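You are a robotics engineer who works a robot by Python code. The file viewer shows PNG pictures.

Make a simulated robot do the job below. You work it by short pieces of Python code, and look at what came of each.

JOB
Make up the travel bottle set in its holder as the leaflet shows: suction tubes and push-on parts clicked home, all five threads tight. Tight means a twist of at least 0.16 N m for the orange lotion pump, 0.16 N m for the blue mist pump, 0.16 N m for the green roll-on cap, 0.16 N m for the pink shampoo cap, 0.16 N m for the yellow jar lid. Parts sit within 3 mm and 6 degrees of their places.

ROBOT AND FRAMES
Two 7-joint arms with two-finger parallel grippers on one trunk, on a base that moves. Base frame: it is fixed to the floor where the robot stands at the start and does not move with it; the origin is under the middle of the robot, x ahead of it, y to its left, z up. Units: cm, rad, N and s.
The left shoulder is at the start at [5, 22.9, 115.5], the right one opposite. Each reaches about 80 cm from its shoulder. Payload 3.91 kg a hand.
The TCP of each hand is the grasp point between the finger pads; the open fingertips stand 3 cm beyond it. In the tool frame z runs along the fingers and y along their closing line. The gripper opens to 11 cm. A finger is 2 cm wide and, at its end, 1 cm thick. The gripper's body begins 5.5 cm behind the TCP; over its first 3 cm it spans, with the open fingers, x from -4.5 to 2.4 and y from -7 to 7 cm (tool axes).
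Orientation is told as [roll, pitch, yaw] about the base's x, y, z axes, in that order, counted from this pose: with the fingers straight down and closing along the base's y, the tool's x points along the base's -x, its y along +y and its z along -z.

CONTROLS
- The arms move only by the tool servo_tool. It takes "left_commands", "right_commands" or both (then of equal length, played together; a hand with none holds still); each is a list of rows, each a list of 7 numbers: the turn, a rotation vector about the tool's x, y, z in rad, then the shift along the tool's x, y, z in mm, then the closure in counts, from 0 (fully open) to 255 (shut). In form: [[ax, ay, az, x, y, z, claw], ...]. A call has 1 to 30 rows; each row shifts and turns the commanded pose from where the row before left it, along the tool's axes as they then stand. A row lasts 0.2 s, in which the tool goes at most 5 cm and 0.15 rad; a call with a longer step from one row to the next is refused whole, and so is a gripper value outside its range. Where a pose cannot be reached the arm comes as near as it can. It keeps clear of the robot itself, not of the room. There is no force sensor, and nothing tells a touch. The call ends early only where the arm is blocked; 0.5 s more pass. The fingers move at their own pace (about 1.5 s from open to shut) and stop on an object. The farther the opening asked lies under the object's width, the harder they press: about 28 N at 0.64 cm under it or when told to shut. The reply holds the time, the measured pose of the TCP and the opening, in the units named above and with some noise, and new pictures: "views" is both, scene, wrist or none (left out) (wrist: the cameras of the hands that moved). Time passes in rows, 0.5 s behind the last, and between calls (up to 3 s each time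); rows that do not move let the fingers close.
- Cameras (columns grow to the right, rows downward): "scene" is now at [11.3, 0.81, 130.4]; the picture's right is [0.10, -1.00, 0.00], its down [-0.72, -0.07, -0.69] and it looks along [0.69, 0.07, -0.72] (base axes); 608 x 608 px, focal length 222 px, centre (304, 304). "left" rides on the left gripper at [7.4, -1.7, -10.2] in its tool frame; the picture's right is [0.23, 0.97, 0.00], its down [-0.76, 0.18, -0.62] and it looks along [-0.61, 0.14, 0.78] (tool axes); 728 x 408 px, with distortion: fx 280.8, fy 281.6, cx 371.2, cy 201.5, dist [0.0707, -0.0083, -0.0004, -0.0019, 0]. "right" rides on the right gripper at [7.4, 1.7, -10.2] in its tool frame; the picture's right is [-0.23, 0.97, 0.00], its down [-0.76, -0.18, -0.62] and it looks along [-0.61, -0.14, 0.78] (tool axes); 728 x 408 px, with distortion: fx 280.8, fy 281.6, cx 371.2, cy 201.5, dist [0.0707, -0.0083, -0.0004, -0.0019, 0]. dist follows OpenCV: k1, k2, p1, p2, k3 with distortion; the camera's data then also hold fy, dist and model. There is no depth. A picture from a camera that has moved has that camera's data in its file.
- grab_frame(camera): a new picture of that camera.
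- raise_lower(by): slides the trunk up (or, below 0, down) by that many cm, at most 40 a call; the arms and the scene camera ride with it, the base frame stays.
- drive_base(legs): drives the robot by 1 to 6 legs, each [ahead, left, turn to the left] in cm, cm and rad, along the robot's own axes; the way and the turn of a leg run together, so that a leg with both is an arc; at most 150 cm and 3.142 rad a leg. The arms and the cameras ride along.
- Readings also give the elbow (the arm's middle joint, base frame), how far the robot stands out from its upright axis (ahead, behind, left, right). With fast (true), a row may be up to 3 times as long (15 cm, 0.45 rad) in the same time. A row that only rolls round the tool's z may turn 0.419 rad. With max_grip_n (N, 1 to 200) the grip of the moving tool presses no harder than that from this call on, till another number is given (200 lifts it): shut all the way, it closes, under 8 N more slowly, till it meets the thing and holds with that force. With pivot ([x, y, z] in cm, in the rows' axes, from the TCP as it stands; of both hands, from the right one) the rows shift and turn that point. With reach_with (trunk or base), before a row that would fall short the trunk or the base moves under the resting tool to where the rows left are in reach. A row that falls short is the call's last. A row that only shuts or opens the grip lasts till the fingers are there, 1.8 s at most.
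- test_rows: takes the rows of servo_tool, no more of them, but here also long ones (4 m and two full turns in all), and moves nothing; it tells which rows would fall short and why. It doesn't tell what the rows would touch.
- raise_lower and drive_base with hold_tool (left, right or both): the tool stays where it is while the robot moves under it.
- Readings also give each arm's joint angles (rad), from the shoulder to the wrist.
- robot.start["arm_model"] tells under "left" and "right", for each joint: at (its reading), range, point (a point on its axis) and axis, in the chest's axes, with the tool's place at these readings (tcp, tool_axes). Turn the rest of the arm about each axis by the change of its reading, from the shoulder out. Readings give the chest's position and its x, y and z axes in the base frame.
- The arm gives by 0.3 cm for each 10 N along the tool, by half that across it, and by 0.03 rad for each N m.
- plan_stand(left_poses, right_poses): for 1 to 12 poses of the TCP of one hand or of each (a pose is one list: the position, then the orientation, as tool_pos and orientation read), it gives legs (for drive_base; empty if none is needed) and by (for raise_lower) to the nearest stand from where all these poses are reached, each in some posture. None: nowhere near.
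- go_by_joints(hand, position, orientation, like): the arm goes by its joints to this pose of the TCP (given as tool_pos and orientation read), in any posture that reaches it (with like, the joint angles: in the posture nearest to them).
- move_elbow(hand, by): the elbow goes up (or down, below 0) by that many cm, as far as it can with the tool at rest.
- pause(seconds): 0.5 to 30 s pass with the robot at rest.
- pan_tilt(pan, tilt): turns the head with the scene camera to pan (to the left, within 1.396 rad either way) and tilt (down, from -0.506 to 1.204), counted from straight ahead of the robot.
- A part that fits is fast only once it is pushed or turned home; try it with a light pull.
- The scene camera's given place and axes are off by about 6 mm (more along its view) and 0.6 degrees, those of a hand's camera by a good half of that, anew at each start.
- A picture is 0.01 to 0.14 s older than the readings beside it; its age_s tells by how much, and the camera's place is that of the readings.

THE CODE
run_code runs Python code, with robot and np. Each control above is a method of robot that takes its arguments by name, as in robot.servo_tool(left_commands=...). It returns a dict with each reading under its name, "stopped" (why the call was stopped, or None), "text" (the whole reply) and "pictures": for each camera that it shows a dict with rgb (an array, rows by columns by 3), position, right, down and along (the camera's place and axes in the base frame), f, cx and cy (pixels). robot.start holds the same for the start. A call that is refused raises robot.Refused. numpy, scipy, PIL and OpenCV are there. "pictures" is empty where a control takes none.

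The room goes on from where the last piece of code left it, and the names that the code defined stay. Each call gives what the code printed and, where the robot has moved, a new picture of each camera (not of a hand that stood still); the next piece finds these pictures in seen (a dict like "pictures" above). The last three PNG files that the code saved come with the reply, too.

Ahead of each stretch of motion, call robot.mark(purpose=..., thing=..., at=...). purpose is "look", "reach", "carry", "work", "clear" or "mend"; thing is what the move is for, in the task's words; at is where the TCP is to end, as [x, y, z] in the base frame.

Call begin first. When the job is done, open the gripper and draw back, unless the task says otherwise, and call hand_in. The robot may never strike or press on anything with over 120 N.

Request:
begin()

```text
The code runs in /workdir/runs/start0.
time: 0.0
left_tool_pos: [39.57, 13.17, 109.54]
left_orientation: [0.0, 0.0, 0.002]
left_opening: 11.01
left_joint angles: [1.955, 0.682, -1.599, 1.925, -1.218, 1.665, -1.885]
left_elbow: [28.38, 40.87, 124.55]
right_tool_pos: [37.63, -17.84, 110.4]
right_orientation: [-0.001, 0.0, 0.001]
right_opening: 11.0
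right_joint angles: [1.56, 0.771, -1.075, 2.021, -1.351, 2.011, -1.845]
right_elbow: [28.38, -43.33, 116.56]
trunk travel left (down, up): [-37.5, 12.8]
robot x, y, heading: [-0.35, -0.11, -0.001]
stands out: [44.0, 29.5, 46.7, 50.2]
chest position: [0.03, 0.06, 115.48]
chest axes: [[1.0, 0.0, 0.0], [0.0, 1.0, 0.0], [0.0, 0.0, 1.0]]
head pan, tilt: [0.096, 0.812]
at 0 s; pictures: scene, right, left
```

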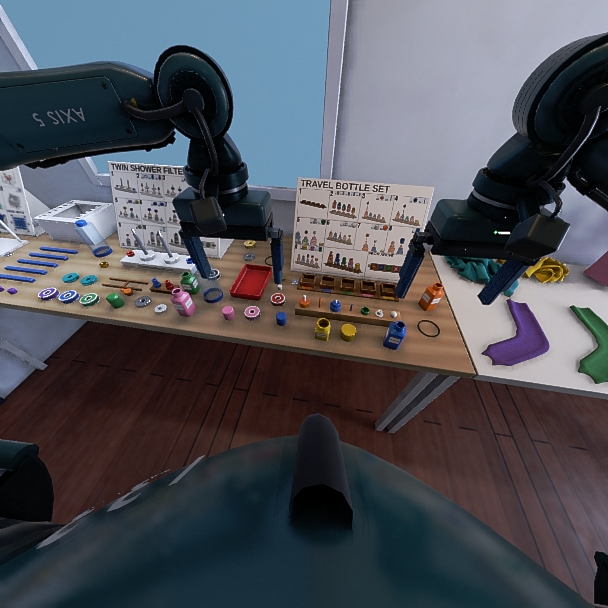

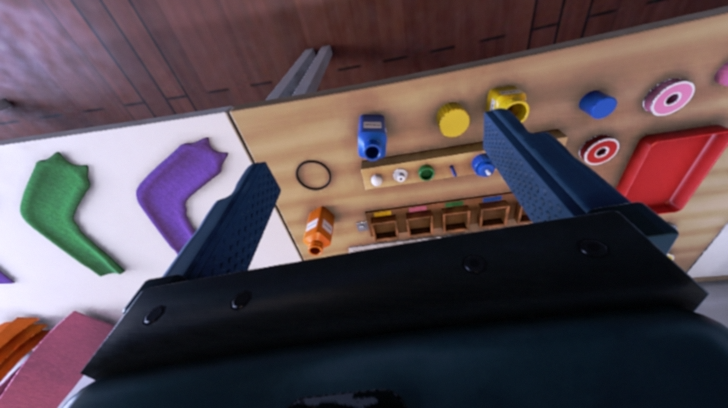

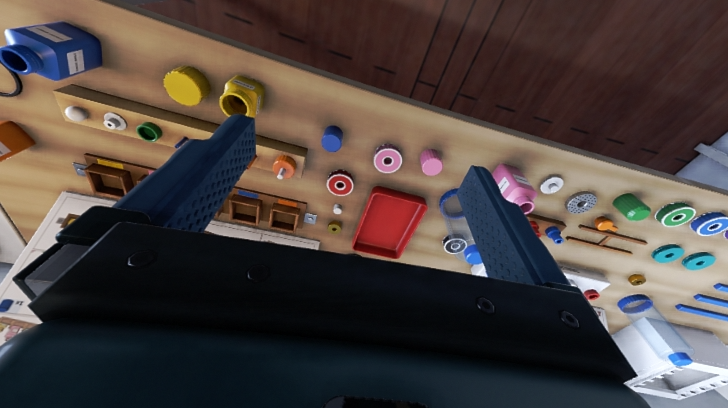

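```python
from PIL import Image
import cv2, json
print(robot.start.keys())
for k,v in robot.start.items():
    if k not in('pictures','text'): print(k,v)
for c,p in robot.start['pictures'].items():
    print(c,{k:v for k,v in p.items() if k!='rgb'})
def crop(p,box,s,name):
    im=Image.fromarray(p['rgb'] if isinstance(p,dict) else p).crop(box)
    im=im.resize((int(im.width*s),int(im.height*s)),Image.LANCZOS); im.save(name)
P=robot.start['pictures']
crop(P['scene'],(280,170,450,290),7,'a.png')
crop(P['scene'],(150,230,470,380),4,'b.png')
```

```text
dict_keys(['stopped', 'text', 'time', 'left_tool_pos', 'left_orientation', 'left_opening', 'left_joint angles', 'left_elbow', 'right_tool_pos', 'right_orientation', 'right_opening', 'right_joint angles', 'right_elbow', 'trunk travel left (down, up)', 'robot x, y, heading', 'stands out', 'chest position', 'chest axes', 'head pan, tilt', 'pictures', 'arm_model'])
stopped None
time 0.0
left_tool_pos [39.57, 13.17, 109.54]
left_orientation [0.0, 0.0, 0.002]
left_opening 11.01
left_joint angles [1.955, 0.682, -1.599, 1.925, -1.218, 1.665, -1.885]
left_elbow [28.38, 40.87, 124.55]
right_tool_pos [37.63, -17.84, 110.4]
right_orientation [-0.001, 0.0, 0.001]
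right_opening 11.0
right_joint angles [1.56, 0.771, -1.075, 2.021, -1.351, 2.011, -1.845]
right_elbow [28.38, -43.33, 116.56]
trunk travel left (down, up) [-37.5, 12.8]
robot x, y, heading [-0.35, -0.11, -0.001]
stands out [44.0, 29.5, 46.7, 50.2]
chest position [0.03, 0.06, 115.48]
chest axes [[1.0, 0.0, 0.0], [0.0, 1.0, 0.0], [0.0, 0.0, 1.0]]
head pan, tilt [0.096, 0.812]
arm_model {'left': {'at': [1.95407, 0.68225, -1.59942, 1.92492, -1.21754, 1.66574, -1.88496], 'range': [[-1.15192, 2.96706], [-0.40143, 2.56563], [-2.56563, 2.56563], [0.03491, 2.51327], [-2.86234, 2.86234], [-2.00713, 2.00713], [-3.00197, 3.00197]], 'point': [[5.0, 16.46, 0.0], [5.0, 22.9, 0.0], [11.69, 28.76, 2.7], [28.51, 40.89, 9.42], [33.23, 32.45, 11.02], [39.53, 13.15, 12.97], [39.53, 13.15, 7.47]], 'axis': [[0.0, -1.0, 0.0], [-0.374, 0.0, 0.9274], [-0.7199, -0.6305, -0.2903], [0.3571, 0.0222, -0.9338], [-0.3087, 0.9463, -0.0956], [0.9507, 0.3102, 0.0005], [-0.0007, 0.0005, 1.0]], 'slides': [False, False, False, False, False, False, False], 'tcp': [39.54, 13.14, -6.03], 'tool_axes': [[-1.0, -0.0013, -0.0007], [-0.0013, 1.0, -0.0005], [0.0007, -0.0005, -1.0]]}, 'right': {'at': [1.56032, 0.77161, -1.07565, 2.02092, -1.35106, 2.00992, -1.84481], 'range': [[-1.15192, 2.96706], [-0.40143, 2.56563], [-2.56563, 2.56563], [0.03491, 2.51327], [-2.86234, 2.86234], [-2.00713, 2.00713], [-3.00197, 3.00197]], 'point': [[5.0, -16.46, 0.0], [5.0, -22.9, 0.0], [11.67, -29.39, -0.07], [28.46, -43.26, 0.71], [32.64, -35.6, 5.18], [37.64, -17.83, 13.86], [37.64, -17.83, 8.36]], 'axis': [[0.0, -1.0, 0.0], [-0.0104, 0.0, -0.9999], [0.7167, -0.6973, -0.0074], [-0.3222, -0.3406, 0.8833], [0.2451, 0.8712, 0.4253], [-0.9626, 0.2708, 0.0], [0.0001, 0.0001, -1.0]], 'slides': [False, False, False, False, False, False, False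], 'tcp': [37.64, -17.82, -5.14], 'tool_axes': [[-1.0, 0.0002, -0.0001], [0.0002, 1.0, 0.0001], [0.0001, 0.0001, -1.0]]}}
scene {'position': array([ 11.3 ,   0.81, 130.4 ]), 'right': array([ 0.0961, -0.9954,  0.    ]), 'down': array([-0.7217, -0.0697, -0.6887]), 'along': array([ 0.6855,  0.0662, -0.725 ]), 'f': 221.7, 'cx': 304.0, 'cy': 304.0, 'age_s': 0.033}
right {'position': array([ 30.33, -16.06, 120.48]), 'right': array([ 2.277e-01,  9.737e-01, -4.000e-04]), 'down': array([ 0.7612, -0.1777,  0.6237]), 'along': array([ 0.6072, -0.1424, -0.7816]), 'f': 280.8, 'cx': 371.2, 'cy': 201.5, 'fy': 281.6, 'dist': array([ 0.0707, -0.0083, -0.0004, -0.0019,  0.    ]), 'model': 'radial', 'age_s': 0.046}
left {'position': array([ 31.99,  11.42, 119.39]), 'right': array([-2.290e-01,  9.735e-01,  1.000e-04]), 'down': array([0.7614, 0.179 , 0.623 ]), 'along': array([ 0.6065,  0.1427, -0.7822]), 'f': 280.8, 'cx': 371.2, 'cy': 201.5, 'fy': 281.6, 'dist': array([ 0.0707, -0.0083, -0.0004, -0.0019,  0.    ]), 'model': 'radial', 'age_s': 0.052}
at 0 s; pictures: a.png, b.png
```

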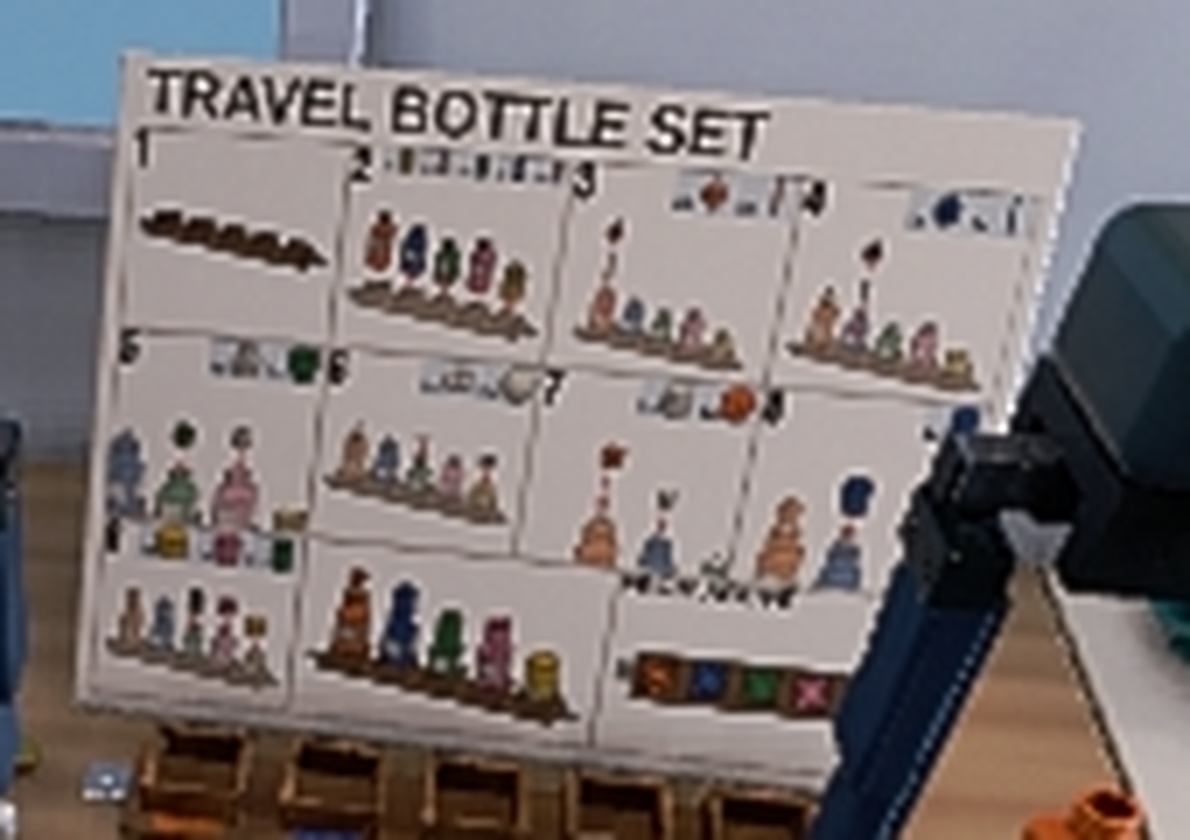

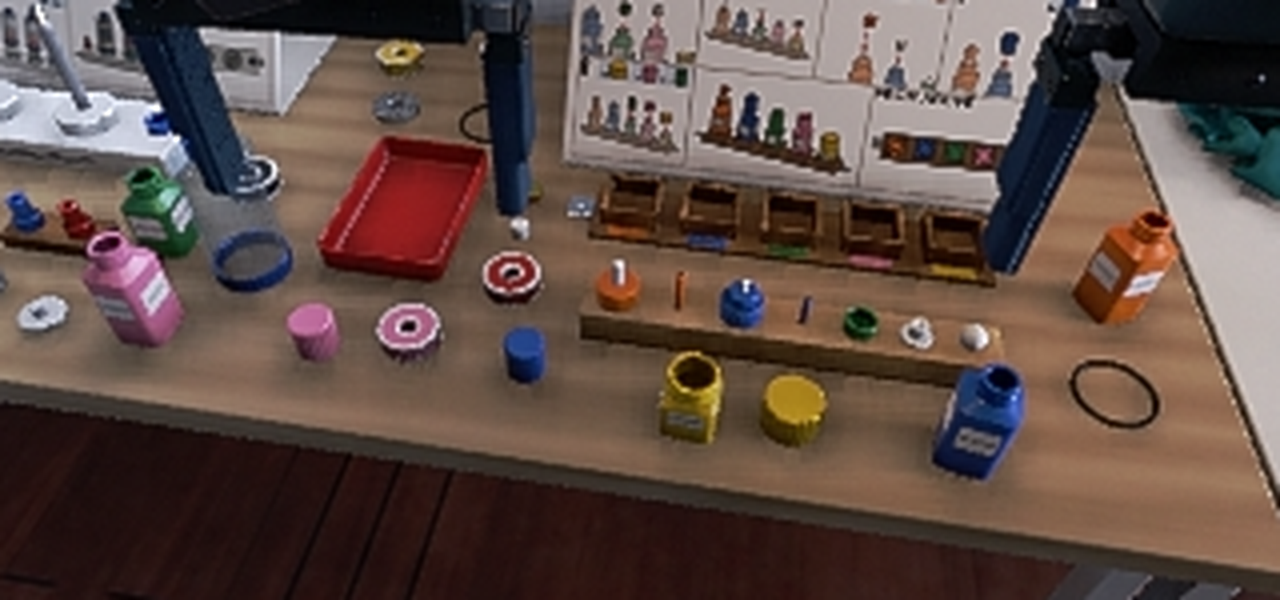

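```python
from scipy.spatial.transform import Rotation as Rot
def ray(p,u,v):
    if 'dist' in p and p.get('dist') is not None:
        K=np.array([[p['f'],0,p['cx']],[0,p['fy'],p['cy']],[0,0,1]])
        x,y=cv2.undistortPoints(np.array([[[u,v]]],float),K,np.array(p['dist']))[0,0]
    else:
        x,y=(u-p['cx'])/p['f'],(v-p['cy'])/p['f']
    d=np.array(p['along'])+x*np.array(p['right'])+y*np.array(p['down'])
    return np.array(p['position'],float),d/np.linalg.norm(d)
def proj(p,X):
    X=np.atleast_2d(np.array(X,float))-np.array(p['position'])
    c=np.stack([X@p['right'],X@p['down'],X@p['along']],1)
    if 'dist' in p and p.get('dist') is not None:
        K=np.array([[p['f'],0,p['cx']],[0,p['fy'],p['cy']],[0,0,1]])
        return cv2.projectPoints(c,np.zeros(3),np.zeros(3),K,np.array(p['dist']))[0][:,0].squeeze()
    return np.stack([p['cx']+p['f']*c[:,0]/c[:,2],p['cy']+p['f']*c[:,1]/c[:,2]],1).squeeze()
def onz(p,u,v,z):
    o,d=ray(p,u,v); return o+d*(z-o[2])/d[2]
def tri(*obs):
    A=np.zeros((3,3));b=np.zeros(3);rs=[]
    for p,u,v in obs:
        o,d=ray(p,u,v);M=np.eye(3)-np.outer(d,d);A+=M;b+=M@o;rs.append((o,M))
    X=np.linalg.solve(A,b)
    return X,[round(float(np.linalg.norm(M@(X-o))),2) for o,M in rs]
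np.set_printoptions(precision=2,suppress=True,linewidth=160)
S,Rr,Ll=P['scene'],P['right'],P['left']
print('red ring',tri((S,278,298),(Rr,600,151),(Ll,340,183)))
print('pink ring',tri((S,252,311.5),(Rr,671,98),(Ll,387,160)))
print('ball',tri((S,393.5,314),(Rr,376,180),(Ll,76,113)))
print('yellow lid',tri((S,348.5,329.5),(Rr,454,122),(Ll,184,87)))
print('green',tri((S,365,310),(Rr,426,173),(Ll,149,132)))
print('blue cap',tri((S,281,315),(Rr,602,106),(Ll,333,142)))
crop(Rr,(280,60,728,280),3,'a.png')
crop(Ll,(0,0,400,280),3.4,'b.png')
crop(Ll,(330,100,728,380),3.4,'c.png')
```

```text
red ring (array([59.04, 12.89, 81.49]), [0.7, 0.29, 0.45])
pink ring (array([52.91, 19.42, 81.42]), [0.79, 0.27, 0.56])
ball (array([ 54.94, -20.9 ,  83.06]), [0.47, 0.35, 0.24])
yellow lid (array([48.56, -8.17, 82.33]), [0.51, 0.29, 0.3])
green (array([ 55.34, -12.97,  83.34]), [0.51, 0.32, 0.28])
blue cap (array([51.33, 10.67, 82.53]), [0.62, 0.33, 0.32])
at 0 s; pictures: a.png, b.png, c.png
```

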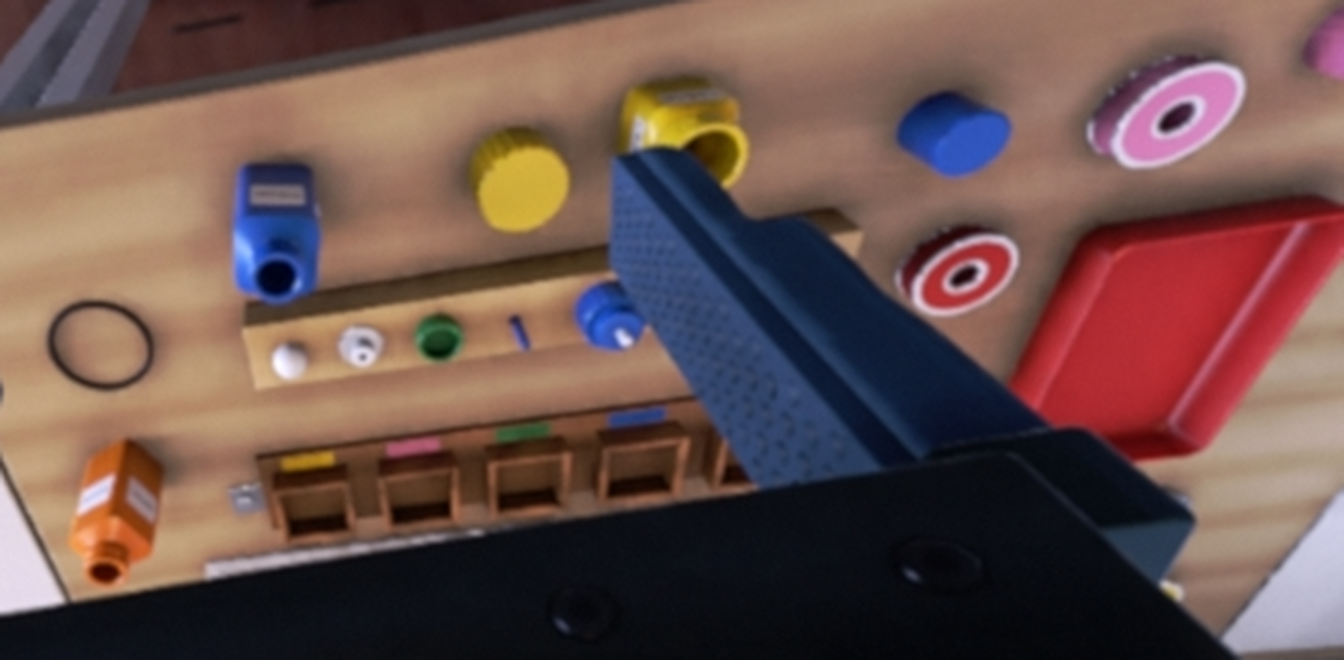

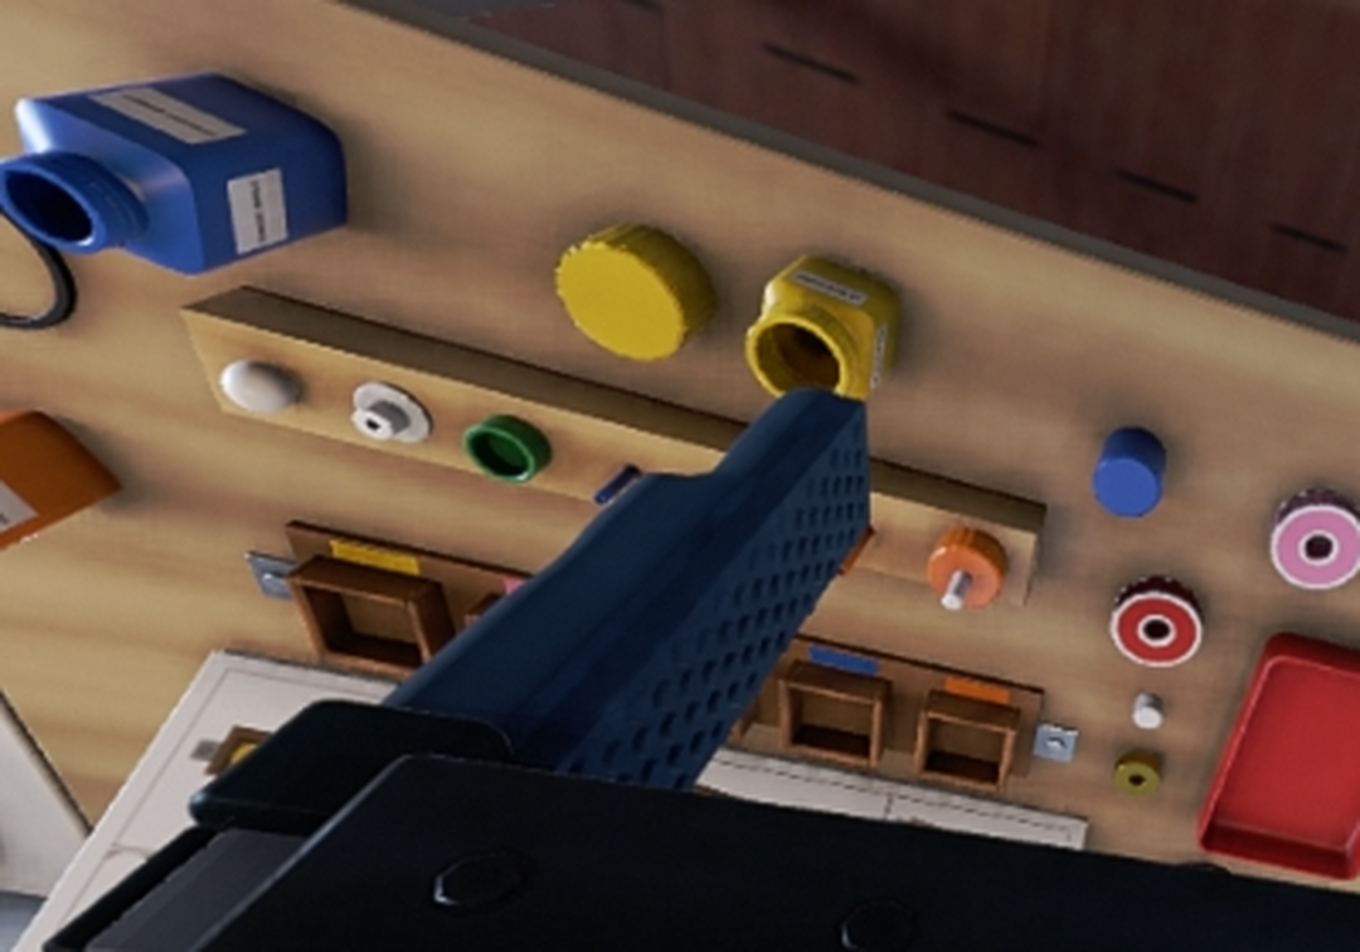

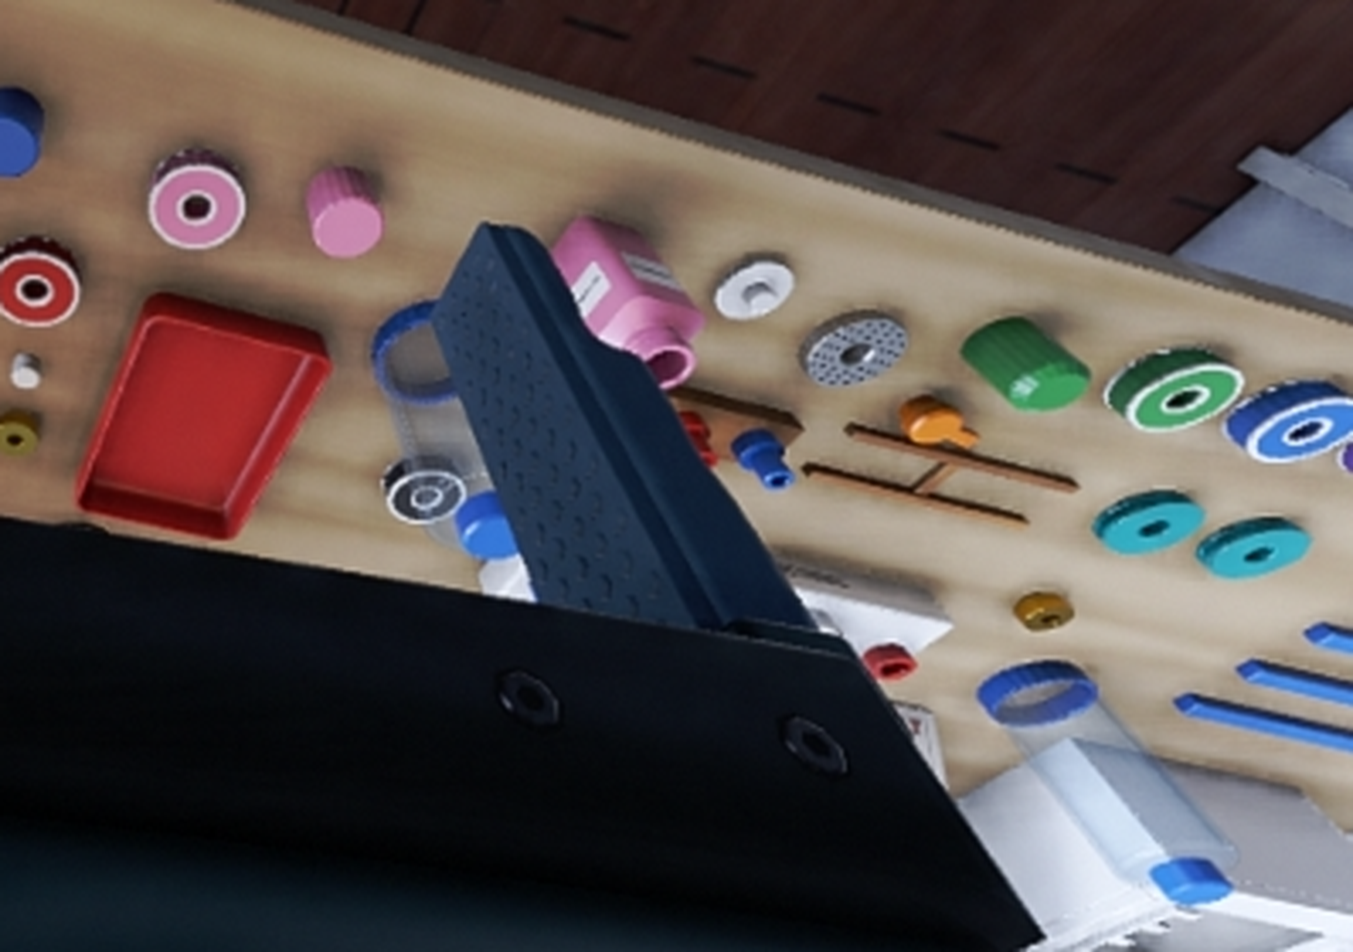

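```python
print('oring',tri((S,428.5,328.5),(Rr,313.5,175)))
print('tab L',tri((S,295,281.5),(Ll,310.5,218.5)))
print('tab R',tri((Rr,361.5,226),(Ll,79,169)))
print('holder corner',tri((Rr,366,212),(Ll,85,153.5)))
print('rack corner R front top',tri((Rr,361.5,169.5),(Ll,54,90.5)))
print('rack corner R front bottom',tri((Rr,361.5,162),(Ll,72,84.5)))
print('blue neck',tri((Rr,373,152),(Ll,13,60),(S,400,325)))
print('yellow neck',tri((Ll,236,104),(S,323.7,323)))
print('orange neck',tri((Rr,315,249.5),(S,438.5,285)))
print('pink neck',tri((Ll,526,208),(S,177,291)))
zt=79.5
for n,(u,v) in dict(disc=(160.5,308.5),greencap=(114,301),head=(127,292),greenb=(190,291),btn=(280,287),edge1=(150,331),edge2=(460,375),leafBL=(291,270),leafBR=(410,287),pinkcap=(228,317)).items():
    print(n,onz(S,u,v,zt))
for n,(u,v) in dict(disc=(552,185),greencap=(624,203),head=(604,223),btn=(338,209)).items():
    print(n,onz(Ll,u,v,zt+.5))
print('leg',onz(S,384,428,0),onz(S,440,378,70))
g=robot.grab_frame(camera='scene')
print(g.keys(), g['text'])
crop(S,(0,220,260,340),5,'a.png')
```

```text
oring (array([ 56.5 , -33.46,  75.53]), [0.02, 0.02])
tab L (array([65.43,  8.84, 83.65]), [0.2, 0.2])
tab R (array([ 66.46, -26.5 ,  80.61]), [0.26, 0.26])
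holder corner (array([ 63.37, -24.84,  80.44]), [0.23, 0.23])
rack corner R front top (array([ 52.92, -22.96,  82.58]), [0.19, 0.19])
rack corner R front bottom (array([ 53.06, -23.08,  79.9 ]), [0.24, 0.24])
blue neck (array([ 47.37, -19.75,  87.84]), [0.35, 0.33, 0.6])
yellow neck (array([47.04, -0.9 , 86.32]), [0.2, 0.2])
orange neck (array([ 66.12, -35.19,  85.27]), [0.18, 0.18])
pink neck (array([52.24, 39.29, 88.48]), [0.55, 0.55])
disc [53.22 49.65 79.5 ]
greencap [54.89 66.26 79.5 ]
head [59.25 64.81 79.5 ]
greenb [61.74 44.09 79.5 ]
btn [66.61 14.39 79.5 ]
edge1 [44.7  47.95 79.5 ]
edge2 [ 39.4  -34.53  79.5 ]
leafBL [76.27 11.93 79.5 ]
leafBR [ 70.88 -29.81  79.5 ]
pinkcap [51.88 27.63 79.5 ]
disc [52.17 47.31 80.  ]
greencap [52.88 61.18 80.  ]
head [57.65 61.39 80.  ]
btn [65.63 13.09 80.  ]
leg [ 48.48 -38.18   0.  ] [ 43.15 -35.1   70.  ]
dict_keys(['stopped', 'text', 'taken', 'pictures']) taken
at 0 s; pictures: a.png
```

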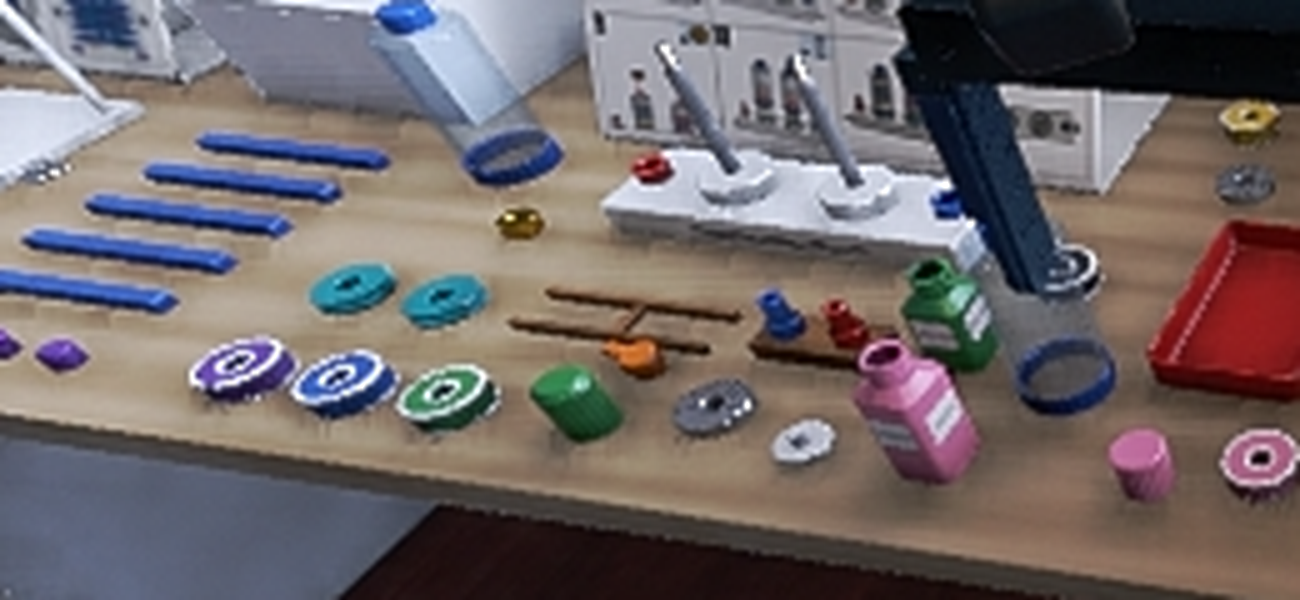

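```python
from scipy.optimize import least_squares
AM=robot.start['arm_model']
R0=np.diag([-1.,1,-1])
def ori2R(o): return Rot.from_euler('xyz',o).as_matrix()@R0
def R2ori(R): return Rot.from_matrix(R@R0.T).as_euler('xyz')
def fk(h,q):
    m=AM[h];R=np.eye(3);t=np.zeros(3);pts=[]
    for i in range(7):
        a=np.array(m['axis'][i]);a=a/np.linalg.norm(a);p=np.array(m['point'][i])
        pts.append(R@p+t)
        Ri=Rot.from_rotvec(a*(q[i]-m['at'][i])).as_matrix()
        t=t+R@(p-Ri@p);R=R@Ri
    return R@np.array(m['tcp'])+t,R@np.array(m['tool_axes']).T,pts
def ik(h,pos,R,chest,q0=None,hd=0):
    m=AM[h];lo,hi=np.array(m['range']).T
    q0=np.array(m['at'] if q0 is None else q0)
    C=Rot.from_euler('z',hd).as_matrix()
    pos=C.T@(np.array(pos)-np.array(chest));R=C.T@R
    def f(q):
        p,Rq,_=fk(h,q)
        return np.r_[p-pos,20*Rot.from_matrix(Rq@R.T).as_rotvec(),0.05*(q-q0)]
    r=least_squares(f,np.clip(q0,lo+1e-3,hi-1e-3),bounds=(lo,hi))
    return r.x,np.linalg.norm(r.fun[:6])
# leaflet top, from its known width
a=onz(S,291,270,80);b=onz(S,410,287,80);w=np.linalg.norm(a-b);print(a,b,w)
for z in (100,104,106,108,110):
    c=onz(S,297.5,177.5,z);d=onz(S,434,187,z);print(z,c,d,np.linalg.norm(c-d))
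T={'left':[(61,43,86),(52,39,87),(67.5,-9,88),(67,-15,90),(67,-21,88),(52,47,83),(57.6,61,83),(53,61,84),(65.6,13,83),(68,3,95),(51,10.6,83),(52,27,83),(67,-15,100),(57,4,85),(55,-17,85)],
   'right':[(63,-32,88),(47,-20,87),(47,-1,85),(68,3,90),(68,3,105),(67,-21,86),(57,4,85),(55,-21,85),(48.5,-8,83)]}
for ch in [(18,-2,115.5),(22,-3,115.5),(22,-3,120)]:
    print(ch)
    for h in T:
        for p in T[h]:
            q,e=ik(h,p,ori2R([0,0,-0.06]),ch,hd=-0.06)
            print(h,p,q,round(e,2))
```

```text
[75.63 11.82 80.  ] [ 70.29 -29.51  80.  ] 41.66899444690064
100 [111.51  13.18 100.  ] [105.7  -39.61 100.  ] 53.1111567043066
104 [ 98.32  11.56 104.  ] [ 93.28 -34.29 104.  ] 46.12284661163468
106 [ 91.73  10.74 106.  ] [ 87.07 -31.63 106.  ] 42.62869156529872
108 [ 85.14   9.93 108.  ] [ 80.86 -28.97 108.  ] 39.13453651896277
110 [ 78.54   9.11 110.  ] [ 74.65 -26.31 110.  ] 35.6403814726268
(18, -2, 115.5)
left (61, 43, 86) [ 1.6   1.39 -1.93  1.65 -1.6   1.23 -2.87] 0.0
left (52, 39, 87) [ 1.61  1.63 -1.94  2.07 -1.74  1.28 -2.68] 0.0
left (67.5, -9, 88) [ 1.54  0.03 -1.82  1.18 -1.51  1.33 -2.  ] 0.0
left (67, -15, 90) [ 1.55 -0.17 -1.8   0.96 -1.45  1.38 -2.02] 0.0
left (67, -21, 88) [ 1.38 -0.4  -1.57  0.61 -1.73  1.45 -2.12] 0.56
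left (52, 47, 83) [ 1.55  1.66 -2.    1.82 -1.69  1.14 -2.96] 0.0
left (57.6, 61, 83) [ 2.04  1.48 -2.57  1.4  -1.66  1.02 -3.  ] 5.63
left (53, 61, 84) [-0.11  1.77 -0.57  1.56 -1.57  0.87 -3.  ] 5.28
left (65.6, 13, 83) [ 1.49  0.67 -1.9   1.66 -1.67  1.21 -2.12] 0.0
left (68, 3, 95) [ 1.67  0.41 -1.76  1.52 -1.47  1.43 -2.05] 0.0
left (51, 10.6, 83) [ 1.44  0.76 -1.93  2.19 -1.93  1.27 -1.63] 0.0
left (52, 27, 83) [ 1.52  1.3  -2.02  2.19 -1.89  1.18 -2.18] 0.0
left (67, -15, 100) [ 1.73 -0.15 -1.71  0.99 -1.35  1.52 -2.02] 0.0
left (57, 4, 85) [ 1.5   0.51 -1.87  1.92 -1.75  1.28 -1.7 ] 0.0
left (55, -17, 85) [ 1.49 -0.16 -1.86  1.37 -1.6   1.29 -1.6 ] 0.0
right (63, -32, 88) [ 1.2   0.93 -1.34  1.72 -1.8   1.53 -2.37] 0.0
right (47, -20, 87) [ 1.07  0.88 -1.42  2.34 -1.97  1.61 -1.72] 0.0
right (47, -1, 85) [ 1.1   0.2  -1.55  1.98 -2.02  1.68 -1.39] 0.0
right (68, 3, 90) [ 1.37 -0.08 -1.47  1.06 -1.8   1.57 -2.01] 0.0
right (68, 3, 105) [ 1.62 -0.1  -1.34  1.04 -1.64  1.79 -2.  ] 0.0
right (67, -21, 86) [ 1.23  0.6  -1.4   1.53 -1.85  1.53 -2.22] 0.0
right (57, 4, 85) [ 1.21  0.02 -1.54  1.51 -1.93  1.57 -1.66] 0.0
right (55, -21, 85) [ 1.11  0.81 -1.42  2.03 -1.94  1.54 -1.94] 0.0
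right (48.5, -8, 83) [ 1.05  0.44 -1.54  2.07 -2.07  1.63 -1.53] 0.0
(22, -3, 115.5)
left (61, 43, 86) [ 1.61  1.52 -1.95  1.78 -1.64  1.24 -2.88] 0.0
left (52, 39, 87) [ 1.58  1.78 -1.93  2.17 -1.77  1.29 -2.72] 0.0
left (67.5, -9, 88) [ 1.55  0.1  -1.82  1.4  -1.55  1.32 -1.84] 0.0
left (67, -15, 90) [ 1.58 -0.08 -1.8   1.22 -1.49  1.36 -1.85] 0.0
left (67, -21, 88) [ 1.51 -0.31 -1.82  0.9  -1.47  1.35 -1.93] 0.0
left (52, 47, 83) [ 1.53  1.8  -1.99  1.9  -1.72  1.14 -3.  ] 0.0
left (57.6, 61, 83) [-0.29  1.76 -0.43  1.51 -1.57  0.83 -3.  ] 5.65
left (53, 61, 84) [ 0.09  1.85 -0.88  1.64 -1.57  0.76 -3.  ] 5.5
left (65.6, 13, 83) [ 1.5   0.76 -1.92  1.84 -1.74  1.2  -2.02] 0.0
left (68, 3, 95) [ 1.69  0.49 -1.77  1.71 -1.49  1.42 -1.94] 0.0
left (51, 10.6, 83) [ 1.4   0.81 -1.95  2.33 -2.02  1.3  -1.54] 0.0
left (52, 27, 83) [ 1.5   1.43 -2.05  2.31 -1.97  1.18 -2.17] 0.0
left (67, -15, 100) [ 1.75 -0.06 -1.7   1.24 -1.35  1.5  -1.86] 0.0
left (57, 4, 85) [ 1.49  0.56 -1.88  2.07 -1.81  1.3  -1.59] 0.0
left (55, -17, 85) [ 1.49 -0.13 -1.86  1.54 -1.65  1.29 -1.45] 0.0
right (63, -32, 88) [ 1.16  1.01 -1.34  1.9  -1.81  1.53 -2.27] 0.0
right (47, -20, 87) [ 1.03  0.87 -1.45  2.46 -2.02  1.64 -1.59] 0.0
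right (47, -1, 85) [ 1.07  0.15 -1.59  2.06 -2.06  1.72 -1.27] 0.0
right (68, 3, 90) [ 1.34 -0.05 -1.47  1.25 -1.82  1.6  -1.86] 0.0
right (68, 3, 105) [ 1.6  -0.07 -1.33  1.23 -1.62  1.81 -1.84] 0.0
right (67, -21, 86) [ 1.19  0.65 -1.4   1.71 -1.87  1.55 -2.1 ] 0.0
right (57, 4, 85) [ 1.18  0.   -1.55  1.62 -1.96  1.6  -1.54] 0.0
right (55, -21, 85) [ 1.07  0.84 -1.43  2.17 -1.98  1.56 -1.83] 0.0
right (48.5, -8, 83) [ 1.02  0.4  -1.57  2.16 -2.12  1.67 -1.41] 0.0
(22, -3, 120)
left (61, 43, 86) [ 1.53  1.46 -2.01  1.72 -1.65  1.09 -2.87] 0.0
left (52, 39, 87) [ 1.51  1.71 -2.02  2.11 -1.84  1.13 -2.69] 0.0
left (67.5, -9, 88) [ 1.47  0.08 -1.86  1.35 -1.61  1.26 -1.86] 0.0
left (67, -15, 90) [ 1.49 -0.1  -1.84  1.17 -1.54  1.3  -1.86] 0.0
left (67, -21, 88) [ 1.42 -0.34 -1.87  0.82 -1.51  1.29 -1.96] 0.0
left (52, 47, 83) [ 1.47  1.71 -2.09  1.83 -1.73  0.97 -2.97] 0.0
left (57.6, 61, 83) [ 1.9   1.52 -2.57  1.41 -1.7   0.88 -3.  ] 5.58
left (53, 61, 84) [-0.23  1.79 -0.67  1.56 -1.57  0.64 -3.  ] 5.16
left (65.6, 13, 83) [ 1.41  0.72 -1.95  1.76 -1.8   1.12 -2.02] 0.0
left (68, 3, 95) [ 1.61  0.48 -1.81  1.7  -1.56  1.35 -1.93] 0.0
left (51, 10.6, 83) [ 1.29  0.78 -1.99  2.24 -2.13  1.24 -1.54] 0.0
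left (52, 27, 83) [ 1.41  1.35 -2.11  2.22 -2.08  1.06 -2.12] 0.0
left (67, -15, 100) [ 1.67 -0.07 -1.74  1.25 -1.41  1.43 -1.85] 0.0
left (57, 4, 85) [ 1.39  0.54 -1.92  2.   -1.91  1.24 -1.59] 0.0
left (55, -17, 85) [ 1.39 -0.15 -1.91  1.47 -1.73  1.25 -1.47] 0.0
right (63, -32, 88) [ 1.1   0.99 -1.39  1.85 -1.88  1.43 -2.28] 0.0
right (47, -20, 87) [ 0.94  0.87 -1.53  2.38 -2.17  1.56 -1.63] 0.0
right (47, -1, 85) [ 0.98  0.16 -1.65  1.99 -2.17  1.65 -1.32] 0.0
right (68, 3, 90) [ 1.27 -0.06 -1.52  1.2  -1.88  1.53 -1.89] 0.0
right (68, 3, 105) [ 1.52 -0.05 -1.37  1.26 -1.68  1.75 -1.84] 0.0
right (67, -21, 86) [ 1.13  0.63 -1.45  1.65 -1.93  1.46 -2.12] 0.0
right (57, 4, 85) [ 1.1  -0.   -1.6   1.55 -2.04  1.53 -1.57] 0.0
right (55, -21, 85) [ 1.    0.82 -1.49  2.1  -2.08  1.47 -1.85] 0.0
right (48.5, -8, 83) [ 0.94  0.41 -1.63  2.08 -2.23  1.59 -1.46] 0.0
at 0 s; pictures: none, as the robot has not moved
```

```python
for L,Rp in [([[67,-21,88,0,0,0],[53,61,84,0,0,0.8]],[[68,3,105,0,0,0],[63,-32,88,0,0,0]]),
             ([[85,20,95,0,0,0]],[[85,-20,95,0,0,0]]),
             ([[90,20,95,0,0,0]],[[90,-20,95,0,0,0]]),
             ([[95,20,95,0,0,0]],[[95,-20,95,0,0,0]]),
             ([[105,20,95,0,0,0]],[[105,-20,95,0,0,0]])]:
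    try:
        r=robot.plan_stand(left_poses=L,right_poses=Rp);print(r['text'])
    except Exception as e: print(e)
```

```text
legs: None
by: None
legs: [[30.0, 0.0, 0.0]]
by: 0.0
legs: [[30.0, 0.0, 0.0]]
by: 0.0
legs: None
by: None
legs: None
by: None
at 0 s; pictures: scene
```

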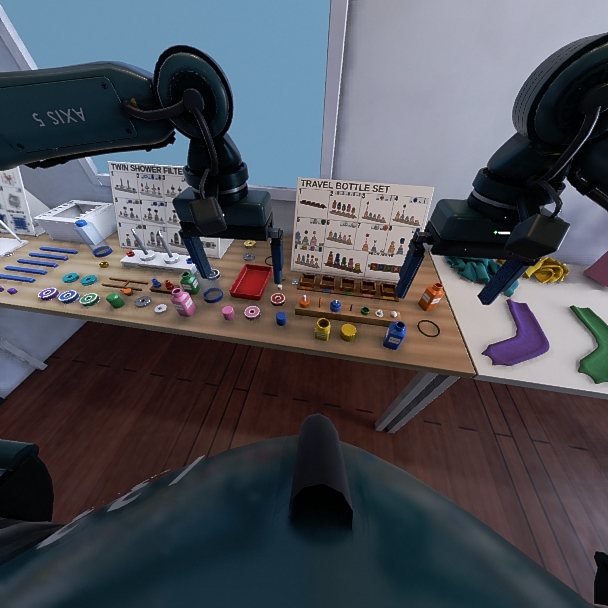

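```python
robot.mark(purpose='reach',thing='travel bottle set',at=[57.5,-23,110])
r=robot.drive_base(legs=[[21,-2.5,-0.064]])
print(r['text'])
```

```text
time: 1.9
left_tool_pos: [60.94, 7.22, 109.47]
left_orientation: [0.0, 0.0, -0.067]
left_opening: 11.01
left_joint angles: [1.955, 0.682, -1.599, 1.925, -1.218, 1.665, -1.885]
left_elbow: [51.86, 35.79, 124.56]
right_tool_pos: [56.93, -23.54, 110.3]
right_orientation: [0.001, 0.0, -0.066]
right_opening: 11.0
right_joint angles: [1.56, 0.771, -1.075, 2.021, -1.351, 2.011, -1.845]
right_elbow: [45.95, -48.43, 115.94]
trunk travel left (down, up): [-37.5, 12.8]
robot x, y, heading: [20.53, -3.09, -0.072]
stands out: [44.1, 29.5, 46.7, 50.2]
chest position: [20.64, -3.31, 115.63]
chest axes: [[0.9977, -0.0675, -0.0003], [0.0675, 0.9977, 0.0001], [0.0003, -0.0001, 1.0]]
head pan, tilt: [0.096, 0.812]
at 2 s; pictures: scene, right, left
```

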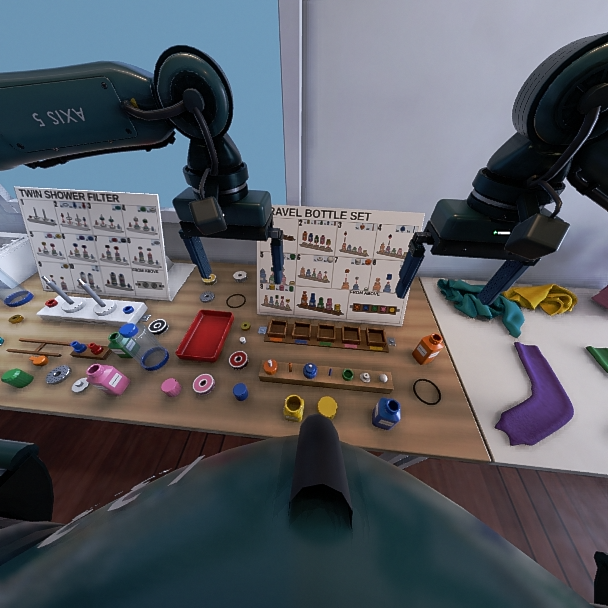

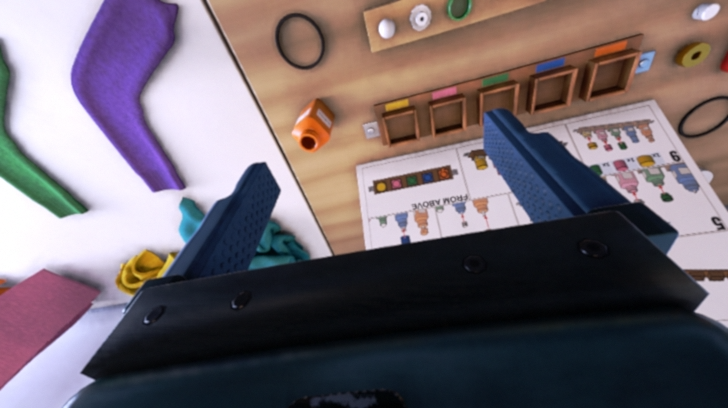

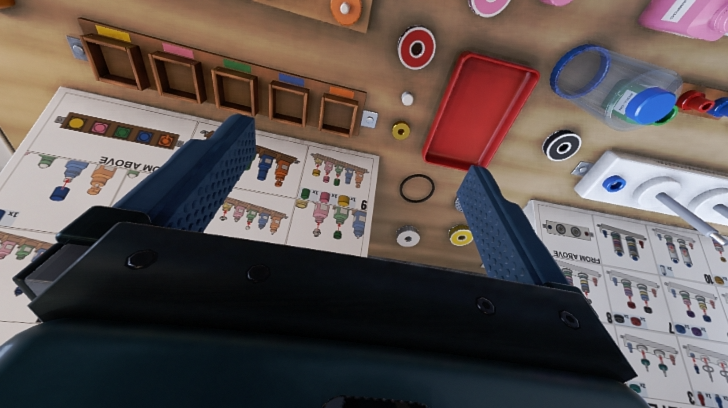

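```python
def grab(c,n=4):
    fs=[robot.grab_frame(camera=c)['pictures'][c] for _ in range(n)]
    p=dict(fs[-1]);p['rgb']=np.clip(np.mean([f['rgb'].astype(float) for f in fs],0)+.5,0,255).astype(np.uint8)
    for k in('position','right','down','along'): p[k]=np.mean([f[k] for f in fs],0)
    p['sd']=np.std([f['position'] for f in fs],0)
    return p
S0,R0p,L0=S,Rr,Ll
S1,R1,L1=grab('scene',8),grab('right',8),grab('left',8)
print(S1['sd'],R1['sd'],L1['sd'])
BL=tri((S1,258,314.5),(R1,655,99.5),(L1,380,155));BR=tri((S1,401,326),(R1,356,165.5),(L1,60,86.5));print(BL,BR)
TR=tri((S1,425,212),(S0,434,187));print(TR)
def rect(p,o,ex,ey,w,h,s):
    uu,vv=np.meshgrid(np.arange(int(w*s))/s,np.arange(int(h*s))/s)
    X=o+uu.reshape(-1,1)*ex+vv.reshape(-1,1)*ey
    uv=proj(p,X).reshape(uu.shape+(2,)).astype(np.float32)
    return cv2.remap(p['rgb'],uv[...,0],uv[...,1],cv2.INTER_CUBIC)
ex=BR[0]-BL[0];W=np.linalg.norm(ex);ex/=W
ey=BR[0]-TR[0];ey-=ex*(ey@ex);H=np.linalg.norm(ey);ey/=H;print(W,H,ex,ey)
o=BL[0]-ey*H
Image.fromarray(rect(S1,o,ex,ey,W,H,32)).save('a.png')
Image.fromarray(rect(L1,o+ey*8,ex,ey,W,H-8,34)).save('b.png')
Image.fromarray(rect(R1,o+ey*8,ex,ey,W,H-8,34)).save('c.png')
```

```text
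[0. 0. 0.] [0. 0. 0.] [0. 0. 0.]
(array([74.43, 11.18, 80.73]), [0.47, 0.09, 0.39]) (array([ 71.97, -30.48,  80.44]), [0.8, 0.41, 0.42])
(array([ 88.89, -32.45, 105.44]), [0.05, 0.05])
41.73315454544234 30.242938548436264 [-0.06 -1.   -0.01] [-0.56  0.04 -0.83]
at 2 s; pictures: a.png, b.png, c.png
```

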